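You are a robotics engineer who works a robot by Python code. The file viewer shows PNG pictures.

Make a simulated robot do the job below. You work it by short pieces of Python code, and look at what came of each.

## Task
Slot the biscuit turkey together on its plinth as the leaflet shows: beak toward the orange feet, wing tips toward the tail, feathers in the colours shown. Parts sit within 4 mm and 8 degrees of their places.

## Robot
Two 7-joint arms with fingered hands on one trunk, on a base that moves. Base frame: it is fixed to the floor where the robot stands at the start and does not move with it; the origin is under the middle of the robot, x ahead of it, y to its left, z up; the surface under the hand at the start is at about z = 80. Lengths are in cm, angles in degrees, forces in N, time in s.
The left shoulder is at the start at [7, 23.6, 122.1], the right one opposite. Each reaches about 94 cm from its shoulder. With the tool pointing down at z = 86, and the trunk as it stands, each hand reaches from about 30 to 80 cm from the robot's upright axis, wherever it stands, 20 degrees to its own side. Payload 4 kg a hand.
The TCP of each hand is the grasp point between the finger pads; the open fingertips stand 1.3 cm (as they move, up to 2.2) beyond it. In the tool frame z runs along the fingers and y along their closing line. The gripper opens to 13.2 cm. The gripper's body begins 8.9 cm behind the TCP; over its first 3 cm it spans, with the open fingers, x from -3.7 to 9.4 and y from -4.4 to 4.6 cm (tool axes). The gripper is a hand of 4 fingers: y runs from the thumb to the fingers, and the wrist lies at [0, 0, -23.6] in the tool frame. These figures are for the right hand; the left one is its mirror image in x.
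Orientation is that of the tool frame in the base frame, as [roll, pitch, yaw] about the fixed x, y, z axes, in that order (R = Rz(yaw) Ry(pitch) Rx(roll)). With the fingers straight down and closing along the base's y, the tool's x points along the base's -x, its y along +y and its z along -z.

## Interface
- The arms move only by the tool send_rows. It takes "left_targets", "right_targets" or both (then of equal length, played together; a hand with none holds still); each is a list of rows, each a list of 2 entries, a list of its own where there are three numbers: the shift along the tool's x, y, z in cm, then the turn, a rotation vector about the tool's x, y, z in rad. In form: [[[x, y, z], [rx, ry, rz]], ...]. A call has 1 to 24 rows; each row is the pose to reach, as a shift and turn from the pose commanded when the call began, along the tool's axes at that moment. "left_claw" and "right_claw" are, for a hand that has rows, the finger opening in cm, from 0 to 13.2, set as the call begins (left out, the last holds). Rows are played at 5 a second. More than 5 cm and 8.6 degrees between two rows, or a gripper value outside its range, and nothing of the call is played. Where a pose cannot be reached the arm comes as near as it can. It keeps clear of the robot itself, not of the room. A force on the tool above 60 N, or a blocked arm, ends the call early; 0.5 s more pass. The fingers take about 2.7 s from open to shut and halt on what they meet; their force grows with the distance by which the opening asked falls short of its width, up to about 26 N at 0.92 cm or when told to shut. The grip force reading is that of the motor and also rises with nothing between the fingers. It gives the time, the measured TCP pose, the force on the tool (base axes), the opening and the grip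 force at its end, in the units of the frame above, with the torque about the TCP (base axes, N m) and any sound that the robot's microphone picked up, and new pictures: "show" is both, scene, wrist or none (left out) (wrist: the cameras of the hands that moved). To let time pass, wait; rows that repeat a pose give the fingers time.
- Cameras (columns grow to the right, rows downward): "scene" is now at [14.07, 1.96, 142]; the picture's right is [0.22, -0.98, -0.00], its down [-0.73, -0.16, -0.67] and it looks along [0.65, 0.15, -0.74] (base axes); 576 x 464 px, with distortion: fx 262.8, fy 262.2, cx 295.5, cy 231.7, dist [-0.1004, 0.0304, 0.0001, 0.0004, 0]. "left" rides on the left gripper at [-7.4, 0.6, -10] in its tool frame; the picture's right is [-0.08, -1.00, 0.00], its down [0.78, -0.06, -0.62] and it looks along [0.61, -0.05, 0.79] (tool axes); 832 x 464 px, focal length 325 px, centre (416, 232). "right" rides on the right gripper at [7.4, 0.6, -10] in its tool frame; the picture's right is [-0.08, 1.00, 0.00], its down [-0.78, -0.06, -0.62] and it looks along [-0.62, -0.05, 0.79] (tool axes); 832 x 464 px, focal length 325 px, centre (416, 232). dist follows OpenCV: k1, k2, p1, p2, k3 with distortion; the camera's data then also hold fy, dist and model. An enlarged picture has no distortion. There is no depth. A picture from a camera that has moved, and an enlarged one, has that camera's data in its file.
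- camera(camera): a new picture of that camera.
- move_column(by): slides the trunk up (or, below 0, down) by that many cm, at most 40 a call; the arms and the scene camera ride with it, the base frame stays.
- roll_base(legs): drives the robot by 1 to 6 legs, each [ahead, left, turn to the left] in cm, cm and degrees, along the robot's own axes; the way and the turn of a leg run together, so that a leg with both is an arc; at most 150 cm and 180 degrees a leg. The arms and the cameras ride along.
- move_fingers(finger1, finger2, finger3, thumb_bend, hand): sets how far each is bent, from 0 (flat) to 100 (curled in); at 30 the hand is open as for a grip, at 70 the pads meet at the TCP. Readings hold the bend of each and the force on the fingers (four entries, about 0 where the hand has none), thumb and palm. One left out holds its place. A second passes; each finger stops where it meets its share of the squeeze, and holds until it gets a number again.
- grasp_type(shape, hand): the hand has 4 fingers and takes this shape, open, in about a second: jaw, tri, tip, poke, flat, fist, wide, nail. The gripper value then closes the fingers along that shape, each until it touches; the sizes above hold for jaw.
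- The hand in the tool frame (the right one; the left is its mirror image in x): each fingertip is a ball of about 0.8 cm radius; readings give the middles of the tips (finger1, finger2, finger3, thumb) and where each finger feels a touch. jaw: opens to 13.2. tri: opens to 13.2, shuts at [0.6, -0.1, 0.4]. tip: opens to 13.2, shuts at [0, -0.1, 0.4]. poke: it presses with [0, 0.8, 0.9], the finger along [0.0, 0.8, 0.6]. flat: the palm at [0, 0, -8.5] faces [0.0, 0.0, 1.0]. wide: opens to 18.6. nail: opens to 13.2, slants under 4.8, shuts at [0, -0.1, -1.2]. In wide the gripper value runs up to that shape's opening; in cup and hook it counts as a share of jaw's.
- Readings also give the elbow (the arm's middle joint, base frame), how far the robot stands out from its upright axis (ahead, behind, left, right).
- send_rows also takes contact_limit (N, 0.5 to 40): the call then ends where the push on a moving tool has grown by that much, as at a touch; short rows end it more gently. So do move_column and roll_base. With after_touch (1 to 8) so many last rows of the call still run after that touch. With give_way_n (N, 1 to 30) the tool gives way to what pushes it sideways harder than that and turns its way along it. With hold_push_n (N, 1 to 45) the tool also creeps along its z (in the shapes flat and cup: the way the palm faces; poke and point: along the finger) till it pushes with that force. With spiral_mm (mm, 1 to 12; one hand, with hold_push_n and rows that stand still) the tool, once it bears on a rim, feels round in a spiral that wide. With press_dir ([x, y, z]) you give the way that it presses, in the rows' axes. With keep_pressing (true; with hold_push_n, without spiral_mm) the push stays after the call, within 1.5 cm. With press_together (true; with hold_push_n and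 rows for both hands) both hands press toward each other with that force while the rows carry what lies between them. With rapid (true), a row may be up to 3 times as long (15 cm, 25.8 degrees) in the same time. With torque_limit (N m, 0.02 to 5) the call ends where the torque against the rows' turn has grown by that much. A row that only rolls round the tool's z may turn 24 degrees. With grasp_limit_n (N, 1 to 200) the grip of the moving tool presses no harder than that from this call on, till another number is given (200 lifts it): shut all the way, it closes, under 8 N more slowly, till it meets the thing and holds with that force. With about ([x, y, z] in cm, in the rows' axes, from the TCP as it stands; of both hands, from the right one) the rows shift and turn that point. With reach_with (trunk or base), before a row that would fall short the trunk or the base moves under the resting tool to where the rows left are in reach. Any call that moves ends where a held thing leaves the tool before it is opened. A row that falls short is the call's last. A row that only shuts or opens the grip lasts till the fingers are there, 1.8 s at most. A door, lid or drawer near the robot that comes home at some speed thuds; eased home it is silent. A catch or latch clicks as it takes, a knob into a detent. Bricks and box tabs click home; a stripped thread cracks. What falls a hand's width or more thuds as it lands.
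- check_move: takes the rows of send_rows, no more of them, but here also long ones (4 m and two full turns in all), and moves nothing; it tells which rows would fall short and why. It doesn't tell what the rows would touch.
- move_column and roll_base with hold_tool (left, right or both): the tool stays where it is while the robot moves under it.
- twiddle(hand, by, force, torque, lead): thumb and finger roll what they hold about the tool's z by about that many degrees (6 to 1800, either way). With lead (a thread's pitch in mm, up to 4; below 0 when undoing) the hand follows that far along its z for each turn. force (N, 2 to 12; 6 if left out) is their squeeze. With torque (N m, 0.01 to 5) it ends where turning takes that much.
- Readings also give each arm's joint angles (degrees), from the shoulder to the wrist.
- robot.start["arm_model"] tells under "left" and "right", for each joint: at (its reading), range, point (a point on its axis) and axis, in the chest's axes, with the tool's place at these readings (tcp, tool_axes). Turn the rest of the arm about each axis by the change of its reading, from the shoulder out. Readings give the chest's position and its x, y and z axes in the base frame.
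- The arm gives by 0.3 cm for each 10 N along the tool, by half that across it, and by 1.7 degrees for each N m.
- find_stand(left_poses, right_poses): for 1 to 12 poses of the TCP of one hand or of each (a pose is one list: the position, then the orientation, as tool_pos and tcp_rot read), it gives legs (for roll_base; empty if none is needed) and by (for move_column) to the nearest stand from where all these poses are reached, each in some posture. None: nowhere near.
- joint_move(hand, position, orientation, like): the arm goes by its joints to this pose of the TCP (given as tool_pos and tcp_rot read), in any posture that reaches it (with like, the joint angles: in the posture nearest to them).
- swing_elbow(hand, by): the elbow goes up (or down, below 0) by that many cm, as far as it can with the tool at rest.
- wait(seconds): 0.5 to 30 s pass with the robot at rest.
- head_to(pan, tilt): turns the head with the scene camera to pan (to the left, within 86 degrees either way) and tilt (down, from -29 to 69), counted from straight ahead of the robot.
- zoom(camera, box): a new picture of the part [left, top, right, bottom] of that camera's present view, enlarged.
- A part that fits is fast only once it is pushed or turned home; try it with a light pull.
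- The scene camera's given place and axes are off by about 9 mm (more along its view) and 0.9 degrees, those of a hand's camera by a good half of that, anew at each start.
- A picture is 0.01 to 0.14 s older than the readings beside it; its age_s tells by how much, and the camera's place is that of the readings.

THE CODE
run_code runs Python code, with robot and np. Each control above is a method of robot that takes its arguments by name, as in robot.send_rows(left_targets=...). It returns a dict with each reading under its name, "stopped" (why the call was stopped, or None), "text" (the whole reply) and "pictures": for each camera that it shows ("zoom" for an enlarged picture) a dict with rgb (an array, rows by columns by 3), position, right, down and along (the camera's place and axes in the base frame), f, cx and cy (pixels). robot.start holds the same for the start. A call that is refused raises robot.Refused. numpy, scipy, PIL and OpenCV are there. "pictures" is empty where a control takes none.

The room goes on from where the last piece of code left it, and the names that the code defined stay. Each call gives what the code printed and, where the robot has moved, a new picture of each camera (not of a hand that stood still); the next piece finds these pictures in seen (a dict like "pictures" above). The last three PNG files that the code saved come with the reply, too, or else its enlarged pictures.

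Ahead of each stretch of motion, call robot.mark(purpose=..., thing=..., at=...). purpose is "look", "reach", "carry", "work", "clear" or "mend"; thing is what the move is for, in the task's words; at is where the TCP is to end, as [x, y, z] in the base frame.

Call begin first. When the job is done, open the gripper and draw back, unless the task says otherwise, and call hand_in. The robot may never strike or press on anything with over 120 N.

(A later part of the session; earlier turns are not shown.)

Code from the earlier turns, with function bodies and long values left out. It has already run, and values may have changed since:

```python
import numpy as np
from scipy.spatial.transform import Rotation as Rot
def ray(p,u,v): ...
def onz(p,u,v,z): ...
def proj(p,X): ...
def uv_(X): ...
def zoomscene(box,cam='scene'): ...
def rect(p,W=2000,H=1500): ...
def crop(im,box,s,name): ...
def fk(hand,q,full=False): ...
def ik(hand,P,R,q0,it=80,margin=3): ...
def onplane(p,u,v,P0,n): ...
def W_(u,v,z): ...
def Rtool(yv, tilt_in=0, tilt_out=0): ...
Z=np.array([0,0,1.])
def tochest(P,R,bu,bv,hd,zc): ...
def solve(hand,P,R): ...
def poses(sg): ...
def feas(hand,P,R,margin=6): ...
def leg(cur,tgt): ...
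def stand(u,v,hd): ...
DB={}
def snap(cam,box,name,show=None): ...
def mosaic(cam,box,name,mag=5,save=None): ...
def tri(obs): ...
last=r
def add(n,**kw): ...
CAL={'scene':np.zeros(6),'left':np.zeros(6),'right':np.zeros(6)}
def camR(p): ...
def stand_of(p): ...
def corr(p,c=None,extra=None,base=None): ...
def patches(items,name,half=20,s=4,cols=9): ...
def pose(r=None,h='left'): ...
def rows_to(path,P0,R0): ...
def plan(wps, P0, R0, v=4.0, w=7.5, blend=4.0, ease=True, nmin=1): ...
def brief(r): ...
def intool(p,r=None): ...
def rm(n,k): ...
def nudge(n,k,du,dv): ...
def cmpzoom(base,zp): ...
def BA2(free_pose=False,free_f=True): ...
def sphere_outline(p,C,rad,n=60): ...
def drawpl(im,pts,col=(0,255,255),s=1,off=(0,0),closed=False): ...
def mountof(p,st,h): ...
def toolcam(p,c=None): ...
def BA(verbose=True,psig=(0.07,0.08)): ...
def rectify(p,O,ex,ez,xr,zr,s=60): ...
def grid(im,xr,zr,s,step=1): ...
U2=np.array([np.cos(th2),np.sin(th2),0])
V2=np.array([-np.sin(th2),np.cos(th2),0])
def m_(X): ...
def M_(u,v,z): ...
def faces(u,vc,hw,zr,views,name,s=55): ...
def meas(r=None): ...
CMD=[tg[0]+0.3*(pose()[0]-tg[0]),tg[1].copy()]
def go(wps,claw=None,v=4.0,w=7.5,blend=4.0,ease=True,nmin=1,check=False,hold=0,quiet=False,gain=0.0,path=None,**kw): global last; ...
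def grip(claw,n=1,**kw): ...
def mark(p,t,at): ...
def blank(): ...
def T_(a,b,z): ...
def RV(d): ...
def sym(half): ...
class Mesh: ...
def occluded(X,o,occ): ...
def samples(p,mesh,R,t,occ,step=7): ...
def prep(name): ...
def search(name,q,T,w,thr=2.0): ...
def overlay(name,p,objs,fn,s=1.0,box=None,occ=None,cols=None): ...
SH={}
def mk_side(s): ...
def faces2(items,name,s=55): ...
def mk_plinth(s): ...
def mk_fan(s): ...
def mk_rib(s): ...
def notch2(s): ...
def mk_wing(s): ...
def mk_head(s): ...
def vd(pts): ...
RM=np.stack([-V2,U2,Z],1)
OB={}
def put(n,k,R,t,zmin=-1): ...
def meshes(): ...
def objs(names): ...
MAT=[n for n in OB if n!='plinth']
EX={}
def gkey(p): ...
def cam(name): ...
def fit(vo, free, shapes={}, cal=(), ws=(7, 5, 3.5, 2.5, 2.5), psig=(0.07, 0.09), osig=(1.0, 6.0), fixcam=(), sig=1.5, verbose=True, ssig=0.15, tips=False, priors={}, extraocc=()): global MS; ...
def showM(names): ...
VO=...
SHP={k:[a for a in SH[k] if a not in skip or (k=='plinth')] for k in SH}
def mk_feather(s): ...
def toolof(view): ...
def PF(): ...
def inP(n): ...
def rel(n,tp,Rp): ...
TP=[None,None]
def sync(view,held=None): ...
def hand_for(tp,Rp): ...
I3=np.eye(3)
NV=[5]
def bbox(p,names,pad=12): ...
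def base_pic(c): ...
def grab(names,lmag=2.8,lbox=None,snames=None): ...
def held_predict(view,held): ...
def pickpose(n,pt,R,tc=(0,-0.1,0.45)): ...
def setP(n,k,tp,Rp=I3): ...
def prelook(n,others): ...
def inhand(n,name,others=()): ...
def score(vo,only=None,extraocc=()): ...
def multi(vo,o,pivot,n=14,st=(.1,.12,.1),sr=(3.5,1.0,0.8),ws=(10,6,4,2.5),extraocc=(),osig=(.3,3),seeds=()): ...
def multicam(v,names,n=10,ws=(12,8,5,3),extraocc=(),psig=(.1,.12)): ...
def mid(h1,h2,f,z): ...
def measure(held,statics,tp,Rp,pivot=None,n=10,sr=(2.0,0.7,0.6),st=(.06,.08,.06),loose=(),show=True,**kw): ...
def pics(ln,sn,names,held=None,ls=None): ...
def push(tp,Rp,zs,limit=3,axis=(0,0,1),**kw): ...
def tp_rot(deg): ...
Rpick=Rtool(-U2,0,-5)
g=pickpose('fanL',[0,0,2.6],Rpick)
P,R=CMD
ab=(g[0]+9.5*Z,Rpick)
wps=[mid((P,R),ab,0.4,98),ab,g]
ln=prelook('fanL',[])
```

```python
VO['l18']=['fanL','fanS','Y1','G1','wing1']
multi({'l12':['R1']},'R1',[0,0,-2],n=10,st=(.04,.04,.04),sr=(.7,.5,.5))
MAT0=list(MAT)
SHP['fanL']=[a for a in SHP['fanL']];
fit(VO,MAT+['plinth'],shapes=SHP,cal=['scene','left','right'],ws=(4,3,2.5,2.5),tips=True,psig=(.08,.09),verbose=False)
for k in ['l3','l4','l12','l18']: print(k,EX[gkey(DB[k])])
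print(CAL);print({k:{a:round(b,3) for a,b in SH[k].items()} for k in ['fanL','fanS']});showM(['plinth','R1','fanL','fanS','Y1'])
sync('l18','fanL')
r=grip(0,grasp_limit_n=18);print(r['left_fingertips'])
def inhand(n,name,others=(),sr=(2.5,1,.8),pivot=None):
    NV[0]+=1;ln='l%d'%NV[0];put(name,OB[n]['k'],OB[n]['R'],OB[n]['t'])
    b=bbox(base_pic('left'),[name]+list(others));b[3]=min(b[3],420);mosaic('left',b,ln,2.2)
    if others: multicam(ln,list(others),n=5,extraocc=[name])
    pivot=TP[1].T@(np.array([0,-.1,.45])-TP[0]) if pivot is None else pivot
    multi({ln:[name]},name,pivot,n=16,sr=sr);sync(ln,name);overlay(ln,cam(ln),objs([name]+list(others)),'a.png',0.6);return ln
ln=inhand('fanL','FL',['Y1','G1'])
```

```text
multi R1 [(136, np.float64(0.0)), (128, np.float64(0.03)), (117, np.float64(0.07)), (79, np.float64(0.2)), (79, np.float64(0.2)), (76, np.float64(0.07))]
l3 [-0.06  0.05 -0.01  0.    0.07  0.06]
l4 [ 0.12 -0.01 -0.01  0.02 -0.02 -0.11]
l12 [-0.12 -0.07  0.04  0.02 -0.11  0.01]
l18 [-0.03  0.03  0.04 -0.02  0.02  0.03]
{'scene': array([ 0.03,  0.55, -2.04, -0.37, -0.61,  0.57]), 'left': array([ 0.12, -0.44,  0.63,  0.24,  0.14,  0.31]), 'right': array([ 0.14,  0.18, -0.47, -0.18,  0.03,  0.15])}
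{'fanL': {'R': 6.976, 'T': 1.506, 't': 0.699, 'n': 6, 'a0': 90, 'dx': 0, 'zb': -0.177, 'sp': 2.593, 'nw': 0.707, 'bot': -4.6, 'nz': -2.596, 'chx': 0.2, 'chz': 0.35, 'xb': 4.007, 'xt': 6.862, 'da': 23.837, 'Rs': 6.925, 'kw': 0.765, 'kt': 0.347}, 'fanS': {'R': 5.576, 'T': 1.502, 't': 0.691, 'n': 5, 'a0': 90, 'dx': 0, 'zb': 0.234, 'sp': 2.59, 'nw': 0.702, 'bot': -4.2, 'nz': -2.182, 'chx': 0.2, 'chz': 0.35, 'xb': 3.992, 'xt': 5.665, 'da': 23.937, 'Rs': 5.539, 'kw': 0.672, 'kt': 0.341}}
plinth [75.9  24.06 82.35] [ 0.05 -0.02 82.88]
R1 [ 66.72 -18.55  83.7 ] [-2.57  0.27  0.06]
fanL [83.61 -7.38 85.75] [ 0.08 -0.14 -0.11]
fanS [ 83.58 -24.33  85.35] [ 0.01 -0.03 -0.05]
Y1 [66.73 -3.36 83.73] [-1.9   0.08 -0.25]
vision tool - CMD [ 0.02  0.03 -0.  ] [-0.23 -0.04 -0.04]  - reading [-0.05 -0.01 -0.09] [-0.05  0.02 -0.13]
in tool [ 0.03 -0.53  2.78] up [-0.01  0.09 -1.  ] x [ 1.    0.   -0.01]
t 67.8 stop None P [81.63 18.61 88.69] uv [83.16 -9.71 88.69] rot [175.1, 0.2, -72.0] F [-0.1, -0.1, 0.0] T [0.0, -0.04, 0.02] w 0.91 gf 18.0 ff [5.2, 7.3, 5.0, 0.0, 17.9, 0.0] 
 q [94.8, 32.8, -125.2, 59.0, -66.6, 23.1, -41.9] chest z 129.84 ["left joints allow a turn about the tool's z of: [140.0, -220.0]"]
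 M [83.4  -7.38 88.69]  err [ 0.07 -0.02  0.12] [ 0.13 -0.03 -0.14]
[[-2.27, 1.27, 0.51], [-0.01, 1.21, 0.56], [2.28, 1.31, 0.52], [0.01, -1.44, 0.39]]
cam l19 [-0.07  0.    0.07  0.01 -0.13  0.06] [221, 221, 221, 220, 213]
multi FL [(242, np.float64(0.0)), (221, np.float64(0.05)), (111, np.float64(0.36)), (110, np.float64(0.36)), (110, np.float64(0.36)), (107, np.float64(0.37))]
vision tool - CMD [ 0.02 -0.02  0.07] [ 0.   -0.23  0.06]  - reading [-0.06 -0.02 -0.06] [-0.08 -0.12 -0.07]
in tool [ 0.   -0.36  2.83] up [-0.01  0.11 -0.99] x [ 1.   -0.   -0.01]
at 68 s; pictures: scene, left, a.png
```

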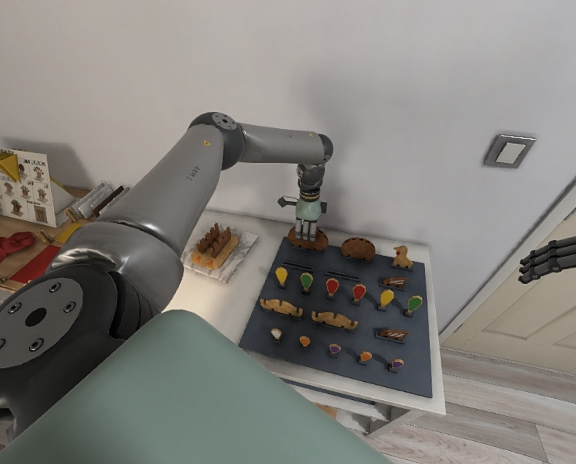

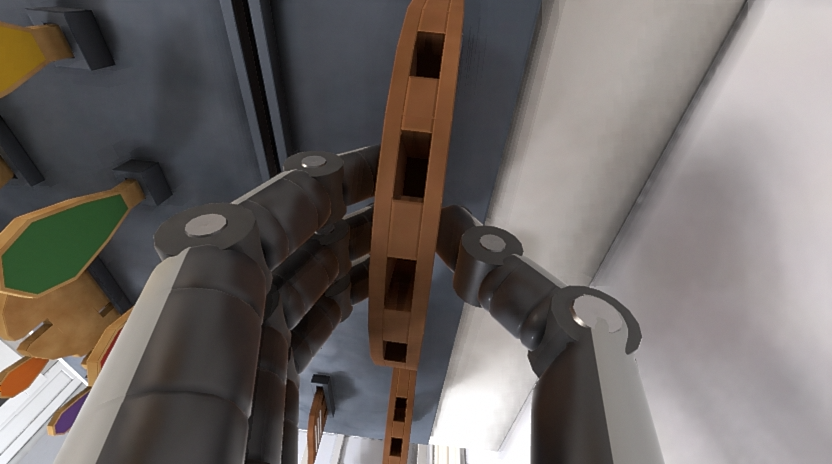

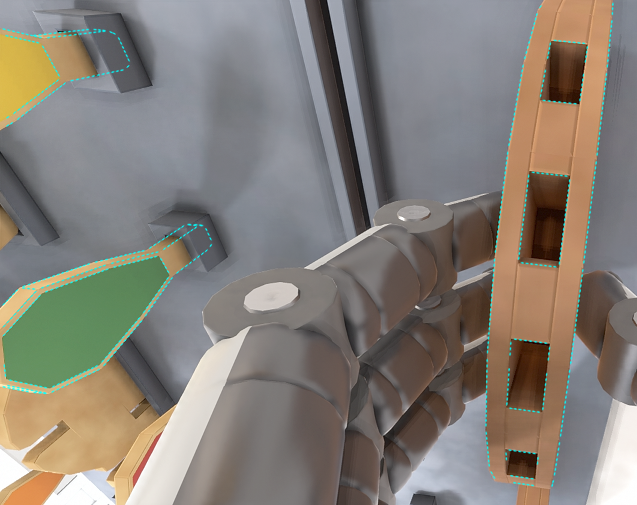

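```python
setP('SL','side',[0.05,2.55,-0.945]);setP('SR','side',[0.05,-2.6,-0.945])
RF=np.array([[0,1,0],[-1,0,0],[0,0,1.]])
hv=hand_for([4.25,-0.02,10.5],RF);P,R=CMD
up=(P+9.5*Z,R);ab=(hv[0]+3*Z,hv[1])
wps=[up,ab,hv]
go(wps,check=True);mark('carry','large tail fan',hv[0])
r=go(wps,v=3.8,blend=3)
ln,sn=measure('FL',['plinth','SL','SR'],[4.25,0,9.81],RF,loose=['SL','SR'])
```

```text
12 every row is in reach

t 71.3 stop None P [68.99 46.91 95.78] uv [80.69 21.19 95.78] rot [173.4, 0.8, -79.3] F [0.7, -0.2, -1.5] T [-0.01, -0.01, 0.03] w 0.91 gf 17.3 ff [5.0, 7.1, 5.0, 0.0, 17.0, 0.1] 
 q [109.6, 58.1, -139.5, 54.6, -75.4, 27.0, -83.6] chest z 129.75 ["left joints allow a turn about the tool's z of: [90.0, -260.0]"]
 M [80.07 23.43 95.78]  err [ 0.01 -0.07  0.08] [-0.19 -0.42 -0.07]
cam l20 [-0.19 -0.04 -0.04 -0.06 -0.02 -0.2 ] [216, 216, 216, 216, 216]
multi FL [(353, np.float64(0.0)), (353, np.float64(0.0)), (353, np.float64(0.0)), (353, np.float64(0.0)), (353, np.float64(0.0)), (352, np.float64(0.01))]
l20 [-0.15 -0.04 -0.04 -0.04  0.08 -0.13] plinth:182/0.27 SL:216/0.31 SR:66/0.22 FL:452/0.20
s20 [-0.01  0.03 -0.02 -0.02 -0.03  0.04] plinth:190/0.27 SL:98/0.22 SR:102/0.25 FL:114/0.24
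rel [-0.01 -0.06  0.63] [-0.89  0.46 -0.42]
SL [ 0.08  2.55 -0.94] [ 0.   -0.14  0.08]
SR [ 0.07 -2.59 -0.94] [-0.    0.03  0.29]
vision tool - CMD [-0.    0.   -0.05] [ 0.27  0.23 -0.05]  - reading [-0.03  0.07 -0.14] [-0.11 -0.03 -0.07]
in tool [-0.   -0.31  2.84] up [-0.    0.1  -0.99] x [ 1.    0.01 -0.  ]
at 71 s; pictures: scene, left, a.png
```

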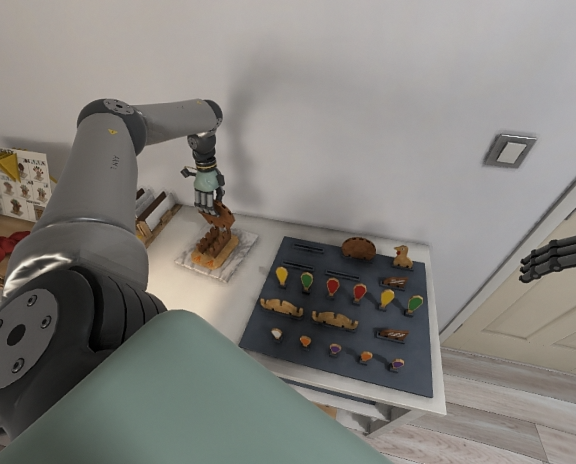

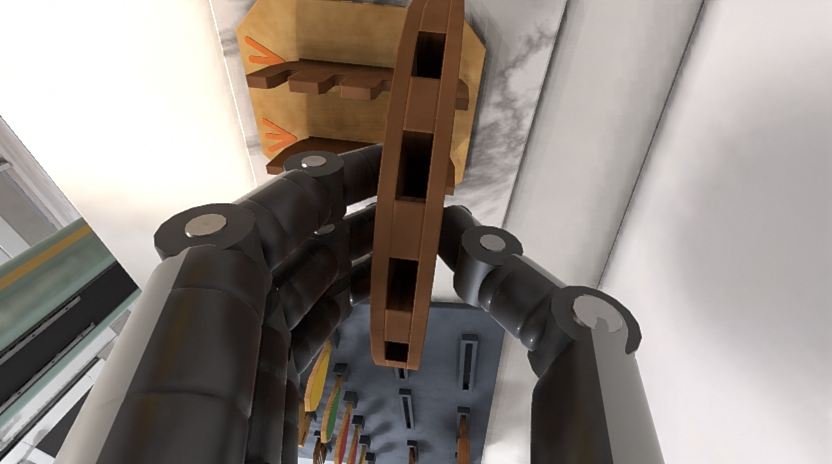

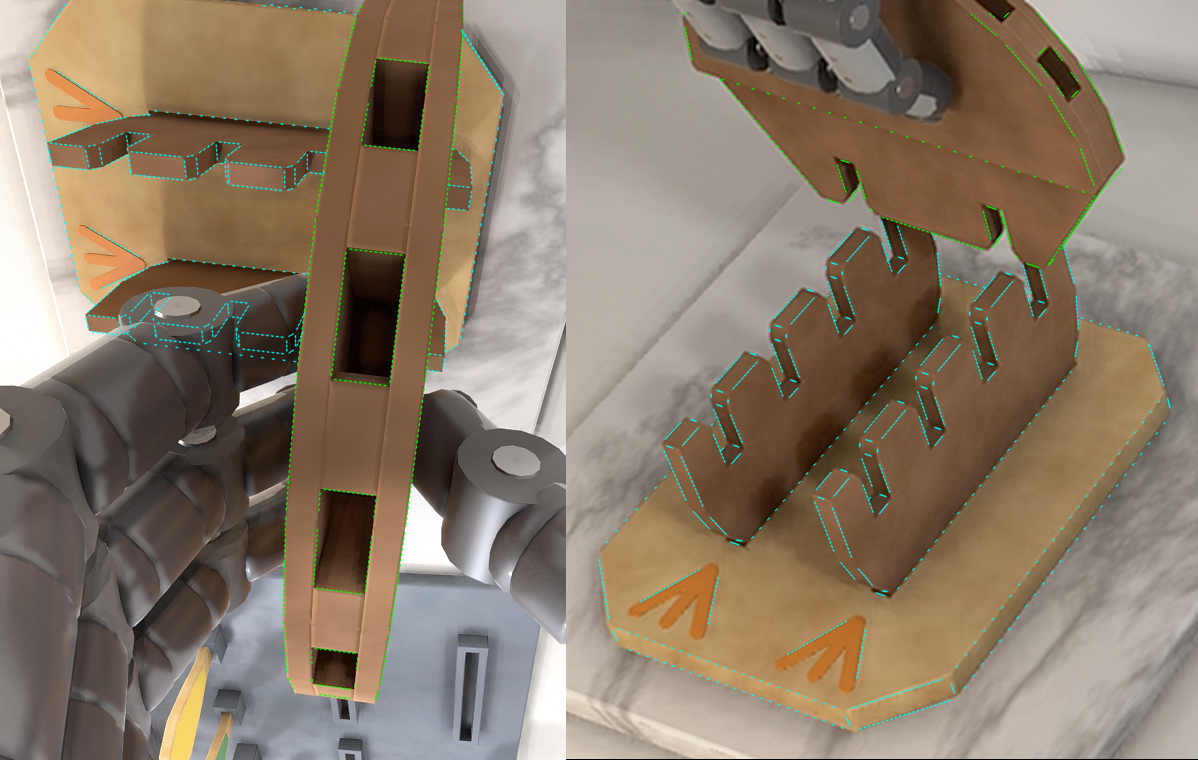

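```python
mark('work','large tail fan',hand_for([4.25,-0.02,5.6],RF)[0])
r=push([4.25,-0.02,0],RF,(10.1,9.7,9.3,8.8,8.3,7.9,7.6,7.3,6.9,6.4,6.0,5.7,5.5,5.35),limit=5)
ln,sn=measure('FL',['plinth','SL','SR'],[4.25,0,5.61],RF,loose=['SL','SR'])
```

```text
t 74.6 stop None P [68.96 47.07 90.79] uv [80.72 21.35 90.79] rot [174.0, 0.0, -78.8] F [-0.8, -1.0, 0.7] T [0.0, -0.01, -0.02] w 0.92 gf 17.6 ff [5.2, 7.3, 5.3, 0.1, 17.6, 0.0] 
 q [100.7, 58.6, -134.1, 52.4, -70.6, 25.9, -82.4] chest z 129.66 ["left joints allow a turn about the tool's z of: [90.0, -260.0]"]
 M [80.09 23.6  90.79]  err [0.01 0.09 0.23] [-0.3   0.23 -0.12]
cam l21 [ 0.06 -0.23 -0.08  0.06  0.05 -0.04] [230, 230, 228, 223, 50]
multi FL [(382, np.float64(0.0)), (382, np.float64(0.0)), (382, np.float64(0.0)), (382, np.float64(0.0)), (382, np.float64(0.0)), (373, np.float64(0.01))]
l21 [ 0.04 -0.17 -0.08 -0.1  -0.02 -0.08] plinth:180/0.32 SL:319/0.22 SR:61/0.34 FL:453/0.18
s21 [-0.02  0.04 -0.03 -0.02 -0.05  0.03] plinth:183/0.23 SL:79/0.27 SR:83/0.34 FL:122/0.21
rel [ 0.08 -0.02 -0.02] [-0.09 -0.17 -0.  ]
SL [ 0.09  2.59 -0.93] [ 0.02 -0.19 -0.02]
SR [ 0.06 -2.6  -0.95] [-0.01  0.28  0.16]
vision tool - CMD [ 0.   -0.06  0.23] [-0.18  0.06  0.05]  - reading [ 0.02 -0.14  0.  ] [ 0.09 -0.19 -0.1 ]
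in tool [-0.   -0.31  2.83] up [-0.    0.1  -0.99] x [ 1.    0.01 -0.  ]
at 75 s; pictures: scene, left, a.png
```

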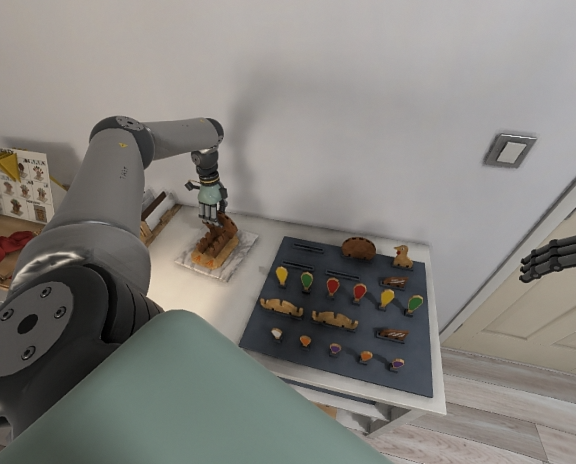

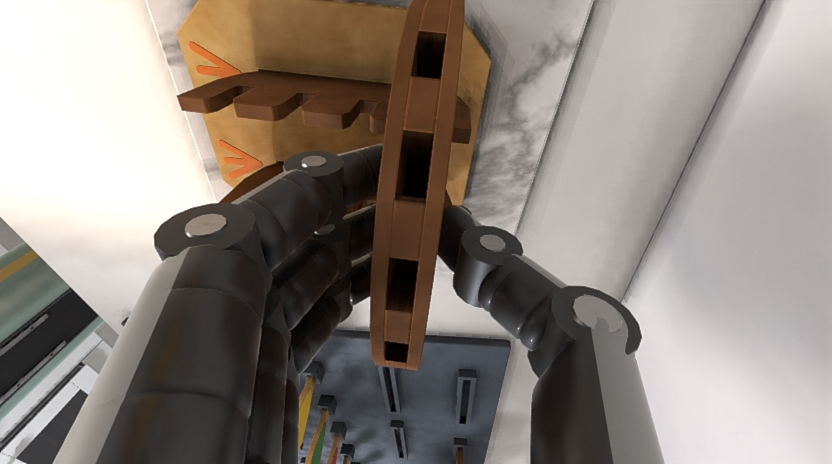

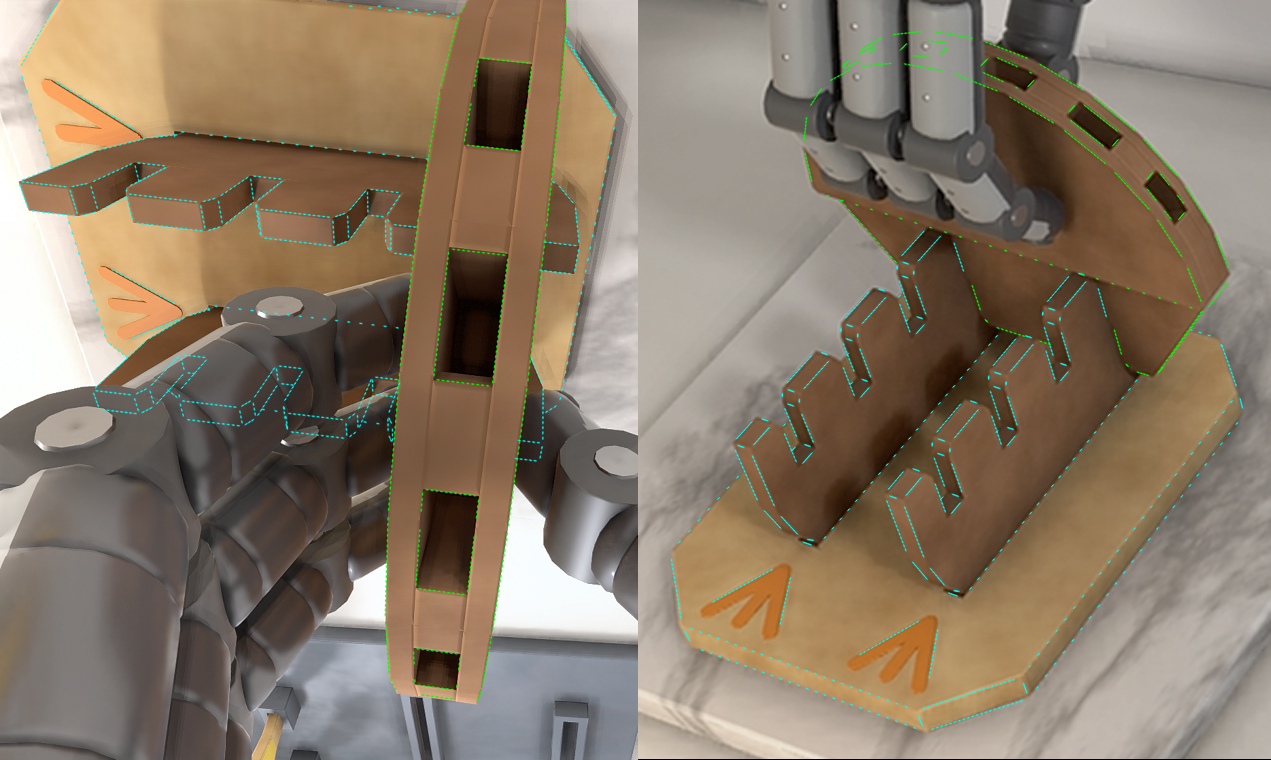

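```python
def sock(fan,theta,r0):
    # theta>0 toward the left (+B); returns pose in plinth frame
    t,R=inP(fan);Rs=R@RV([0,-theta,0]);return t+Rs@np.array([0,0,r0]),Rs
def worldP(tp,Rp): R,t=PF();return R@tp+t,R@Rp
def handfrom(tw,Rw,gz,phi,roll=-6,tc=(0,-0.1,0.45)):
    # hand pose gripping an upright part (pose tw,Rw) at height gz, tilted phi (wrist to the left) in the part's plane
    Rh=Rw@RV([0,-phi,0])@np.diag([1,-1,-1.])@RV([roll,0,0]);return tw+Rw@np.array([0,0,gz])-Rh@np.array(tc),Rh
def inchest(P,R,base=None,zc=None):
    b=last['robot x, y, heading'] if base is None else base;zc=last['chest position'][2] if zc is None else zc
    Rb=RV([0,0,b[2]]);return Rb.T@(P-np.array([b[0],b[1],zc]))-np.array([0.75,0.05,-0.2]),Rb.T@R
def margin(P,R,base=None,zc=None):
    Pc,Rc=inchest(P,R,base,zc)
    for mg in (15,10,6,3):
        if feas('left',Pc,Rc,mg): return mg
    return 0
print(handfrom(OB['Y1']['t'],RM,2.8,20)[1][:,2]@V2)
for th_ in (60,36,12,-12,-36,-60):
    tw,Rw=worldP(*sock('FL',th_,10.5))
    for zc in (130,138,145):
        print(th_,zc,[(phq,margin(*handfrom(tw,Rw,2.8,phq-th_),zc=zc)) for phq in (-45,-30,-20,-10,0,10,20,30) if abs(phq-th_)<=60])
for n in ['Y1','G1','R1','R2','Y2','G2']:
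    for zc in (130,138):
        print(n,zc,[(ph,margin(*handfrom(OB[n]['t'],RM,2.8,ph),zc=zc)) for ph in (-55,-45,-30,-15,0,15,30,45)])
```

```text
-0.34014652119437244
60 130 [(0, 0), (10, 0), (20, 0), (30, 0)]
60 138 [(0, 0), (10, 0), (20, 0), (30, 0)]
60 145 [(0, 0), (10, 0), (20, 0), (30, 0)]
36 130 [(-20, 3), (-10, 3), (0, 0), (10, 0), (20, 0), (30, 0)]
36 138 [(-20, 10), (-10, 10), (0, 0), (10, 0), (20, 0), (30, 0)]
36 145 [(-20, 15), (-10, 15), (0, 0), (10, 0), (20, 0), (30, 0)]
12 130 [(-45, 0), (-30, 0), (-20, 0), (-10, 3), (0, 0), (10, 0), (20, 0), (30, 0)]
12 138 [(-45, 3), (-30, 6), (-20, 6), (-10, 10), (0, 10), (10, 0), (20, 0), (30, 0)]
12 145 [(-45, 6), (-30, 10), (-20, 15), (-10, 15), (0, 15), (10, 3), (20, 0), (30, 0)]
-12 130 [(-45, 0), (-30, 0), (-20, 0), (-10, 3), (0, 3), (10, 3), (20, 0), (30, 0)]
-12 138 [(-45, 0), (-30, 6), (-20, 6), (-10, 10), (0, 10), (10, 10), (20, 6), (30, 0)]
-12 145 [(-45, 6), (-30, 10), (-20, 10), (-10, 15), (0, 15), (10, 15), (20, 6), (30, 0)]
-36 130 [(-45, 0), (-30, 0), (-20, 3), (-10, 3), (0, 6), (10, 6), (20, 6)]
-36 138 [(-45, 0), (-30, 6), (-20, 6), (-10, 10), (0, 10), (10, 15), (20, 15)]
-36 145 [(-45, 3), (-30, 10), (-20, 10), (-10, 15), (0, 15), (10, 15), (20, 15)]
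-60 130 [(-45, 0), (-30, 3), (-20, 6), (-10, 6), (0, 10)]
-60 138 [(-45, 3), (-30, 6), (-20, 10), (-10, 15), (0, 15)]
-60 145 [(-45, 6), (-30, 10), (-20, 15), (-10, 15), (0, 15)]
Y1 130 [(-55, 0), (-45, 0), (-30, 6), (-15, 10), (0, 15), (15, 15), (30, 15), (45, 15)]
Y1 138 [(-55, 0), (-45, 0), (-30, 10), (-15, 15), (0, 15), (15, 15), (30, 15), (45, 15)]
G1 130 [(-55, 0), (-45, 0), (-30, 6), (-15, 15), (0, 15), (15, 15), (30, 15), (45, 15)]
G1 138 [(-55, 0), (-45, 0), (-30, 10), (-15, 15), (0, 15), (15, 15), (30, 15), (45, 15)]
R1 130 [(-55, 0), (-45, 0), (-30, 6), (-15, 15), (0, 15), (15, 15), (30, 15), (45, 15)]
R1 138 [(-55, 0), (-45, 0), (-30, 6), (-15, 15), (0, 15), (15, 15), (30, 15), (45, 15)]
R2 130 [(-55, 0), (-45, 0), (-30, 3), (-15, 15), (0, 15), (15, 15), (30, 15), (45, 15)]
R2 138 [(-55, 0), (-45, 0), (-30, 0), (-15, 15), (0, 15), (15, 15), (30, 15), (45, 15)]
Y2 130 [(-55, 0), (-45, 0), (-30, 0), (-15, 10), (0, 15), (15, 15), (30, 15), (45, 15)]
Y2 138 [(-55, 0), (-45, 0), (-30, 0), (-15, 10), (0, 15), (15, 15), (30, 15), (45, 15)]
G2 130 [(-55, 0), (-45, 0), (-30, 0), (-15, 0), (0, 15), (15, 15), (30, 15), (45, 15)]
G2 138 [(-55, 0), (-45, 0), (-30, 0), (-15, 0), (0, 15), (15, 15), (30, 15), (45, 15)]
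at 75 s; pictures: none, as the robot has not moved
```

```python
jobs=[('R1',60,-30),('Y1',36,-22),('G1',12,-8),('G2',-12,15),('Y2',-36,20),('R2',-60,25)]
for bv in (-14,-11,-8,-5):
  for hd in (-22,-32):
    for zc in (136,142):
        b=stand(13,bv,hd);o=[]
        for n,th_,ph in jobs:
            m1=margin(*handfrom(OB[n]['t'],RM,2.8,ph),b,zc)
            m2=min(margin(*handfrom(*worldP(*sock('FL',th_,r0)),2.8,ph),b,zc) for r0 in (7.2,11.5))
            o.append('%s %d/%d'%(n,m1,m2))
        print(bv,hd,zc,'  '.join(o))
print(uv_(np.r_[last['robot x, y, heading'][:2],0]))
```

```text
-14 -22 136 R1 3/0  Y1 10/0  G1 15/6  G2 15/10  Y2 15/6  R2 15/3
-14 -22 142 R1 0/0  Y1 15/3  G1 15/10  G2 15/15  Y2 15/10  R2 15/6
-14 -32 136 R1 6/0  Y1 10/3  G1 15/0  G2 15/0  Y2 15/3  R2 15/3
-14 -32 142 R1 6/0  Y1 15/10  G1 15/10  G2 15/10  Y2 15/10  R2 15/6
-11 -22 136 R1 0/0  Y1 10/6  G1 15/6  G2 15/10  Y2 15/6  R2 15/3
-11 -22 142 R1 0/0  Y1 15/10  G1 15/15  G2 6/15  Y2 15/10  R2 15/6
-11 -32 136 R1 6/6  Y1 10/6  G1 15/0  G2 15/3  Y2 15/3  R2 15/3
-11 -32 142 R1 6/0  Y1 15/15  G1 15/10  G2 15/10  Y2 15/10  R2 15/6
-8 -22 136 R1 0/0  Y1 10/10  G1 15/10  G2 6/10  Y2 15/6  R2 15/3
-8 -22 142 R1 0/0  Y1 15/15  G1 15/15  G2 0/15  Y2 15/10  R2 15/6
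-8 -32 136 R1 3/3  Y1 10/6  G1 15/3  G2 15/3  Y2 15/6  R2 15/3
-8 -32 142 R1 0/0  Y1 15/15  G1 15/10  G2 15/10  Y2 15/10  R2 15/6
-5 -22 136 R1 0/0  Y1 10/10  G1 15/10  G2 0/10  Y2 15/10  R2 15/3
-5 -22 142 R1 0/6  Y1 10/15  G1 15/15  G2 0/15  Y2 15/10  R2 15/3
-5 -32 136 R1 0/0  Y1 10/6  G1 15/3  G2 15/6  Y2 15/6  R2 15/3
-5 -32 142 R1 0/10  Y1 15/15  G1 15/10  G2 10/10  Y2 15/10  R2 15/6
[ 11.97 -20.91   0.  ]
at 75 s; pictures: none, as the robot has not moved
```

```python
def col(by,**kw):
    global last
    z0=last['chest position'][2];r=robot.move_column(by=by,**kw);last=r
    if 'hold_tool' not in kw: CMD[0]=CMD[0]+by*Z
    brief(r);print('CMD-reading',CMD[0]-pose()[0]);return r
mark('clear','large tail fan',CMD[0]+10*Z)
r=grip(3.0,quiet=True)
col(10)
r=robot.grasp_type(shape='tip',hand='left');last=r;print(r['left_fingertips'],r['left_bend'],r['left_gripper_width'])
g=handfrom(OB['R2']['t'],OB['R2']['R'],2.8,25,roll=-5)
ab=(g[0]+8*Z+2*V2,g[1]);P,R=CMD
wps=[mid((P,R),ab,0.5,101),ab]
go(wps,check=True)
mark('reach','red feather',g[0])
r=go(wps,claw=2.4,v=4.2);print(r['left_fingertips'],r['left_bend'])
```

```text
t 77.7 stop None P [ 69.2  46.9 100.6] uv [ 80.89  21.11 100.6 ] rot [174.0, 0.0, -78.8] F [0.0, -0.6, -0.1] T [0.03, 0.0, 0.06] w 2.81 gf 0.1 ff [0.0, 0.0, 0.1, 0.0, 0.0, 0.0] 
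 q [99.8, 58.7, -133.0, 52.2, -70.6, 25.3, -82.5] chest z 139.94 []
CMD-reading [-0.22  0.03  0.19]
[[-2.3, 9.97, -1.05], [0.03, 7.29, 0.61], [2.3, 9.49, -0.68], [-0.09, -7.37, 0.53]] [4.0, 31.0, 9.0, 31.0] 13.17
14 every row is in reach

t 82.5 stop None P [70.9  -2.25 94.87] uv [ 66.08 -25.79  94.87] rot [172.7, -24.9, -71.1] F [-0.5, -0.1, -0.4] T [-0.01, 0.01, -0.01] w 2.45 gf 0.1 ff [0.1, 0.0, 0.0, 0.1, 0.1, 0.1] 
 q [81.9, 46.4, -109.1, 97.1, -44.9, 6.9, -21.6] chest z 140.16 ["left joints allow a turn about the tool's z of: [160.0, -200.0]"]
 M [ 66.78 -23.93  94.87]  err [ 0.02  0.   -0.07] [-0.08  0.02 -0.13]
[[-2.38, 10.21, -1.17], [-0.03, 1.98, 0.55], [2.32, 10.36, -1.23], [0.07, -2.16, 0.36]] [1.0, 63.0, 1.0, 62.0]
at 83 s; pictures: scene, right, left
```

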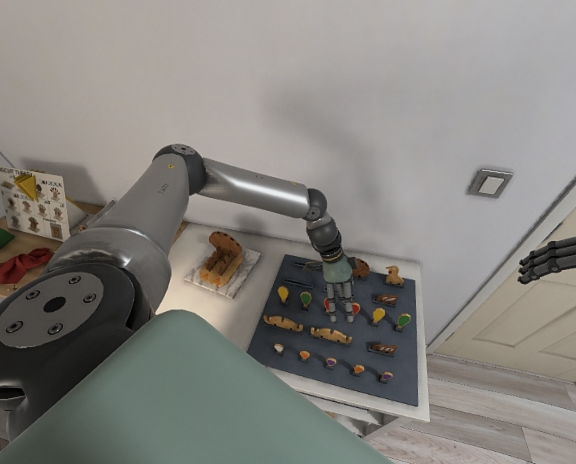

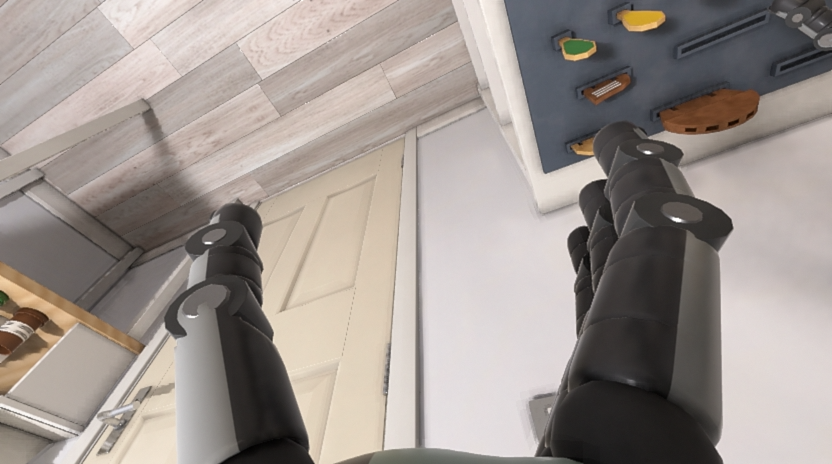

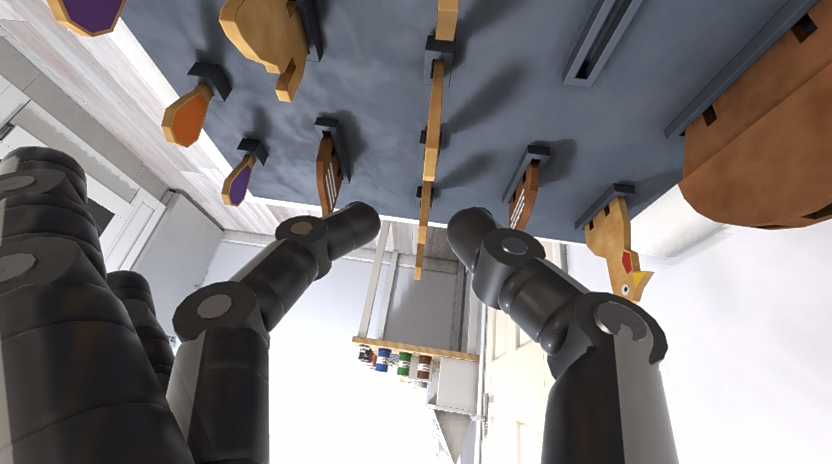

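```python
NV[0]+=1;ln='l%d'%NV[0];mosaic('left',[130,0,832,310],ln,2.4);VO[ln]=['R2','Y2','G2','O2','P2','wing1','wing2','head','fanS','rib2']
multicam(ln,VO[ln],n=6);sync(ln)
ASM=['plinth','SL','SR','FL']
def checkasm(loose,show=True,names=None):
    names=names or ASM
    NV[0]+=1;sn='s%d'%NV[0];b=bbox(base_pic('scene'),names,3);cx,cy=(b[0]+b[2])/2,(b[1]+b[3])/2;hw=max(48,(b[2]-b[0])/2);hh=max(38.6,(b[3]-b[1])/2)
    mosaic('scene',[cx-hw,cy-hh,cx+hw-0.1,cy+hh-0.1],sn,6)
    fit({sn:[n for n in names if n not in loose]},[],ws=(6,4,3),psig=(.1,.12),extraocc=loose,verbose=False)
    fit({sn:names},loose,ws=(6,4,3,2.5),psig=(.1,.12),priors={o:[.08,.08,.06,2.5,1.5,1.5] for o in loose})
    for o in loose: print(o,inP(o)[0],np.degrees(Rot.from_matrix(inP(o)[1]@RF.T).as_rotvec()))
    if show: overlay(sn,cam(sn),objs(names),'b.png',2.5,bbox(cam(sn),names,15))
    return sn
checkasm(['FL'])
g=handfrom(OB['R2']['t'],OB['R2']['R'],3.2,25,roll=-5)
r=go([g],v=3)
```

```text
cam l22 [-0.23 -0.21 -0.07  0.02 -0.43  0.2 ] [464, 463, 461, 461, 458]
vision tool - CMD [-0.03 -0.03 -0.15] [-0.09 -0.36  0.31]  - reading [-0.05 -0.04 -0.08] [-0.05 -0.48  0.23]
s23 [-0.01 -0.    0.   -0.02 -0.01  0.01] plinth:177/0.23 SL:74/0.33 SR:65/0.34 FL:134/0.13
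FL [ 4.23 -0.05  5.6 ] [ 0.14 -0.    0.11]
t 83.9 stop None P [71.49 -4.02 87.25] uv [ 66.05 -27.65  87.25] rot [172.4, -24.9, -71.0] F [-0.1, -0.6, -0.6] T [0.01, -0.01, 0.0] w 2.46 gf 0.1 ff [0.1, 0.0, 0.1, 0.1, 0.1, 0.0] 
 q [74.5, 38.9, -111.8, 86.0, -37.9, 7.0, -25.0] chest z 140.21 ["left joints allow a turn about the tool's z of: [160.0, -220.0]"]
 M [ 66.79 -25.8   87.25]  err [ 0.02  0.14 -0.09] [-0.34  0.03 -0.22]
at 84 s; pictures: scene, left, b.png
```

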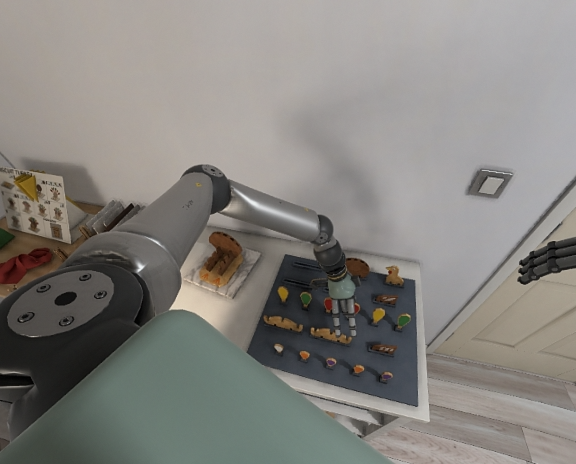

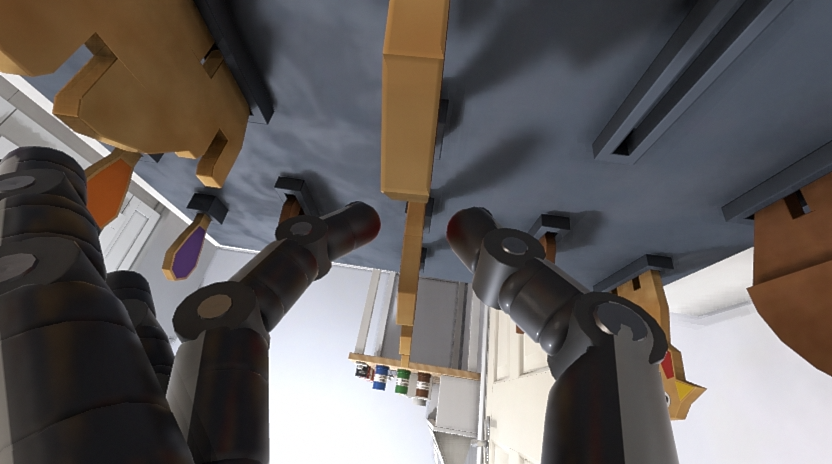

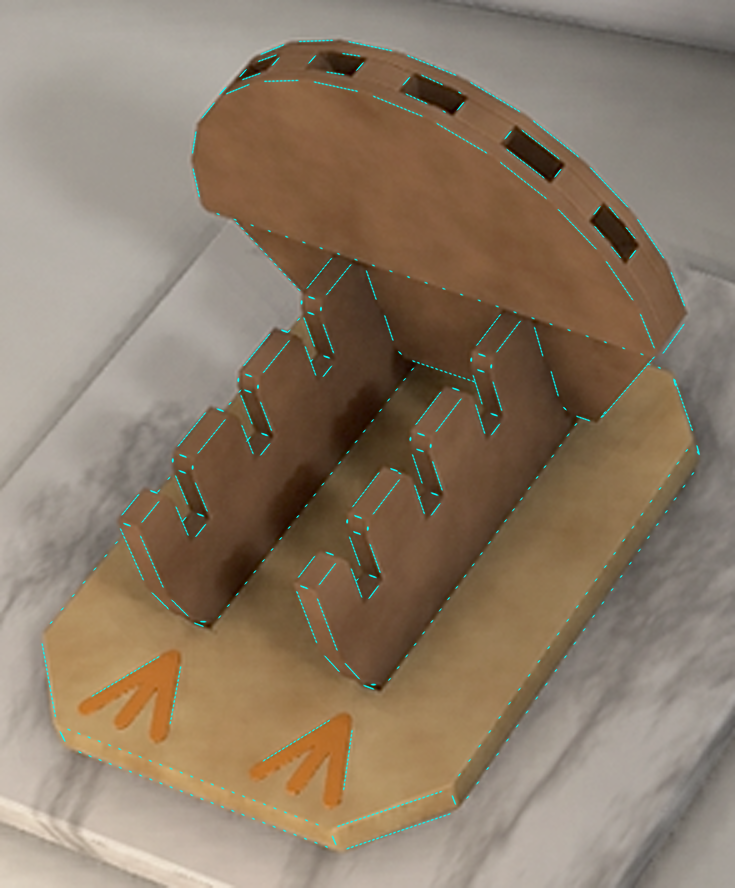

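```python
def prelook(n,others,box=(60,0,832,420)):
    NV[0]+=1;ln='l%d'%NV[0];mosaic('left',list(box),ln,2.2);VO[ln]=[n]+others
    multicam(ln,VO[ln],n=6);sync(ln,n);return ln
ln=prelook('R2',['rib2','P2','head','fanS','R1','Y2'])
r=grip(0,grasp_limit_n=12);print(r['left_fingertips'],r['left_touch'])
ln=inhand('R2','F_R2',['rib2','P2','head','fanS','R1'],sr=(2.5,1,2))
```

```text
cam l24 [-0.15  0.06 -0.01 -0.03 -0.05  0.13] [306, 300, 300, 298, 291]
vision tool - CMD [ 0.04 -0.01 -0.08] [-0.06  0.23  0.05]  - reading [ 0.07 -0.14  0.01] [ 0.07 -0.15 -0.01]
in tool [-1.34 -0.32  3.26] up [ 0.42  0.08 -0.9 ] x [ 0.91 -0.04  0.42]
t 85.6 stop None P [71.5  -3.99 87.27] uv [ 66.07 -27.63  87.27] rot [172.5, -24.9, -71.0] F [0.9, -0.9, 0.3] T [0.02, 0.01, -0.01] w 0.32 gf 11.8 ff [0.2, 10.1, 0.0, 0.0, 9.9, 0.1] 
 q [74.5, 38.9, -111.8, 86.1, -37.9, 6.9, -25.0] chest z 140.21 ["left joints allow a turn about the tool's z of: [160.0, -220.0]"]
 M [ 66.81 -25.77  87.27]  err [-0.    0.18  0.01] [-0.05  0.03 -0.08]
[[-2.2, 9.38, -0.44], [0.02, 0.73, 0.5], [2.28, 9.43, -0.48], [0.04, -1.09, 0.29]] [None, [0.0, 0.23, 0.26], None, [0.01, -0.41, 0.33]]
cam l25 [-0.09  0.08  0.    0.05 -0.08  0.07] [201, 173, 139, 129, 96]
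multi F_R2 [(146, np.float64(0.0)), (145, np.float64(0.02)), (141, np.float64(0.17)), (137, np.float64(0.12)), (137, np.float64(0.11)), (133, np.float64(0.11))]
vision tool - CMD [0.05 0.03 0.01] [ 0.09 -0.03 -0.01]  - reading [ 0.11 -0.14  0.  ] [ 0.13 -0.1  -0.06]
in tool [-1.48 -0.29  3.12] up [ 0.44  0.06 -0.9 ] x [ 0.9  -0.05  0.43]
at 86 s; pictures: scene, left, a.png
```

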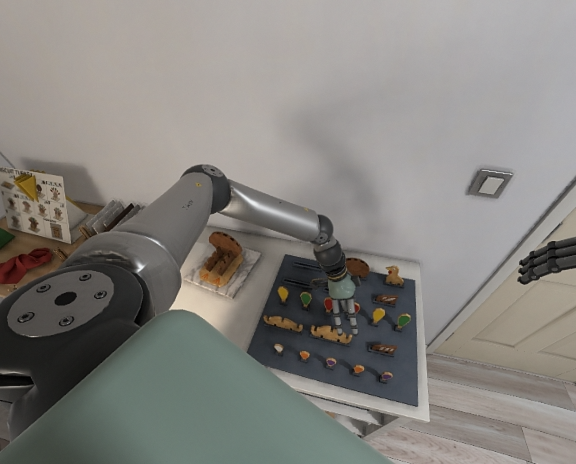

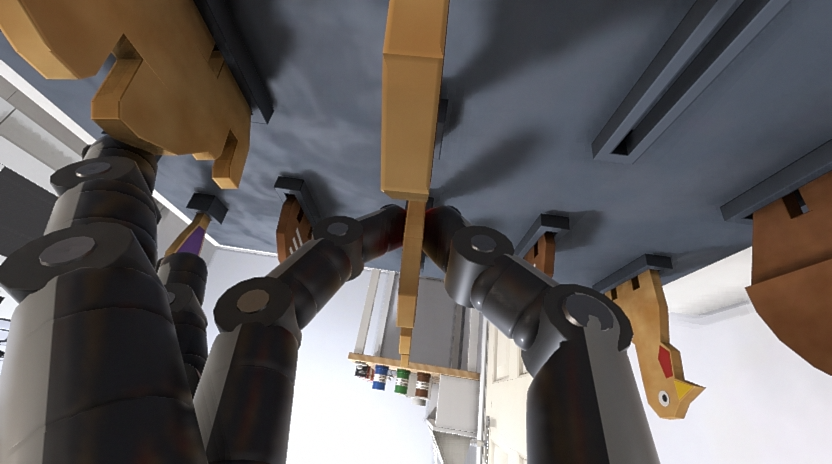

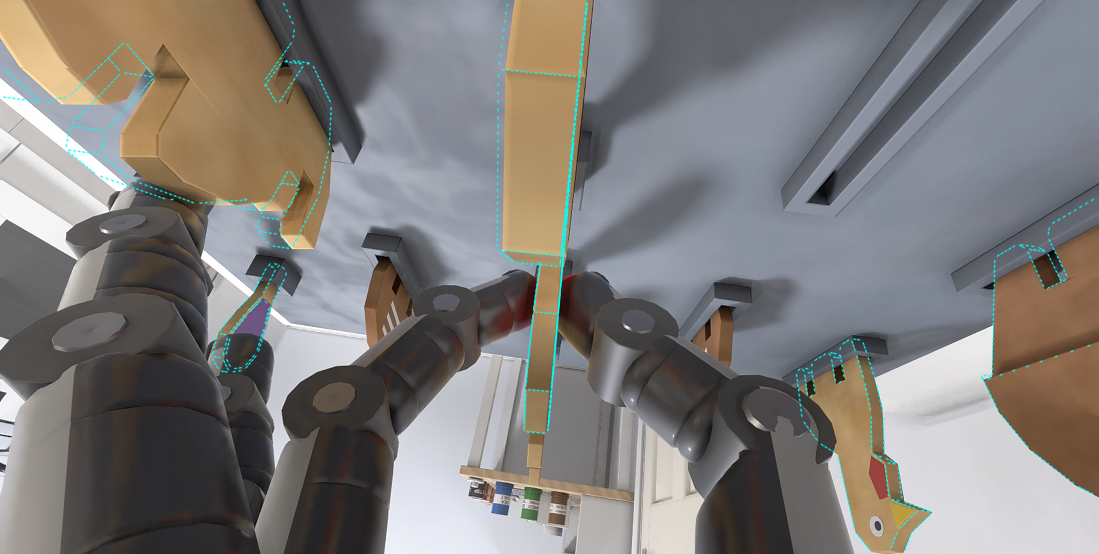

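```python
TP[0]=np.array([-1.38,-0.3,3.22])
def fhand(fan,th_,r0): return hand_for(*sock(fan,th_,r0))
P,R=CMD;ax=OB['F_R2']['R'][:,2]
up=(P+10.5*ax,R);hv=fhand('FL',-60,10.5);ab=fhand('FL',-60,14.5)
wps=[up,mid(up,ab,0.55,100),ab,hv]
go(wps,check=True);mark('carry','red feather',hv[0])
r=go(wps,v=4.0,blend=3)
```

```text
14 every row is in reach

t 89.4 stop None P [71.42 35.22 95.16] uv [79.08  9.36 95.16] rot [174.9, 34.5, -80.5] F [0.8, -0.1, -0.4] T [0.01, 0.0, -0.02] w 0.32 gf 11.8 ff [0.0, 9.8, 0.0, 0.1, 9.7, 0.1] 
 q [93.4, 35.7, -138.3, 70.3, -75.7, -2.1, -41.0] chest z 139.76 ["left joints allow a turn about the tool's z of: [130.0, -220.0]"]
 M [78.79 11.56 95.16]  err [0.26 0.05 0.09] [ 0.01 -0.19  0.17]
at 89 s; pictures: scene, left
```

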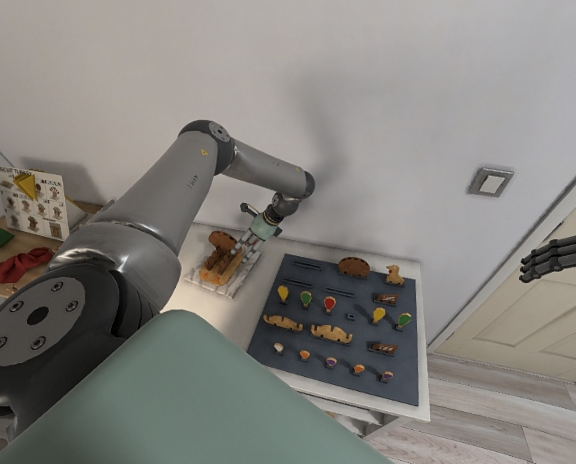

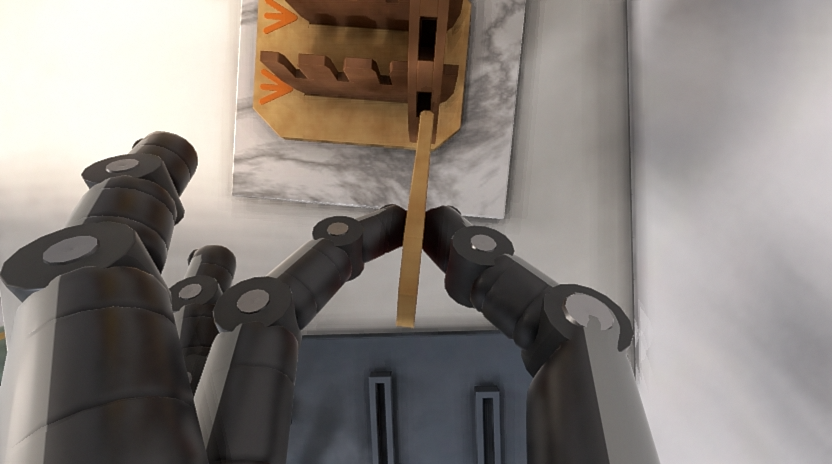

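```python
def fmeasure(held,fan,th_,r0=7.2,stat=None,loose=None,**kw):
    stat=stat or ASM
    tp,Rp=sock(fan,th_,r0)
    ln,sn=measure(held,stat,tp,Rp,loose=[fan] if loose is None else loose,sr=(2,2,2),lmag=kw.pop('lmag',3.6),**kw)
    tp,Rp=sock(fan,th_,0);t,R=inP(held);sl=SH[OB[held]['k']]['sl']
    print('stem tip in socket frame (across, thick, radius)',np.round(Rp.T@(t+R@np.array([0,0,-sl])-tp),3))
    return ln,sn
ln,sn=fmeasure('F_R2','FL',-60)
c=proj(cam(sn),OB['F_R2']['t'])[0];overlay(sn,cam(sn),objs(['F_R2']),'b.png',6,[c[0]-70,c[1]-70,c[0]+90,c[1]+60]);
```

```text
cam l26 [-0.14 -0.04 -0.1   0.07  0.05 -0.04] [485, 485, 485, 485, 485]
multi F_R2 [(362, np.float64(0.0)), (362, np.float64(0.0)), (362, np.float64(0.0)), (360, np.float64(0.07)), (359, np.float64(0.01)), (356, np.float64(0.13))]
l26 [-0.12 -0.05 -0.11  0.09  0.08 -0.03] plinth:234/0.36 SL:39/0.27 SR:321/0.32 FL:232/0.16 F_R2:564/0.42
s26 [-0.01  0.   -0.   -0.03 -0.03  0.05] plinth:175/0.26 SL:75/0.32 SR:62/0.45 FL:125/0.17 F_R2:17/0.90
rel [-0.27  0.24  3.28] [ 0.34 -1.86 -0.33]
FL [ 4.23 -0.03  5.6 ] [  0.29   0.33 -89.86]
vision tool - CMD [0.17 0.22 0.15] [ 0.16  0.17 -0.24]  - reading [-0.07  0.09  0.06] [-0.01  0.05 -0.08]
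in tool [-1.38 -0.32  3.15] up [ 0.4   0.07 -0.91] x [ 0.91 -0.04  0.4 ]
stem tip in socket frame (across, thick, radius) [-0.21  0.25  7.9 ]
at 89 s; pictures: a.png, b.png
```

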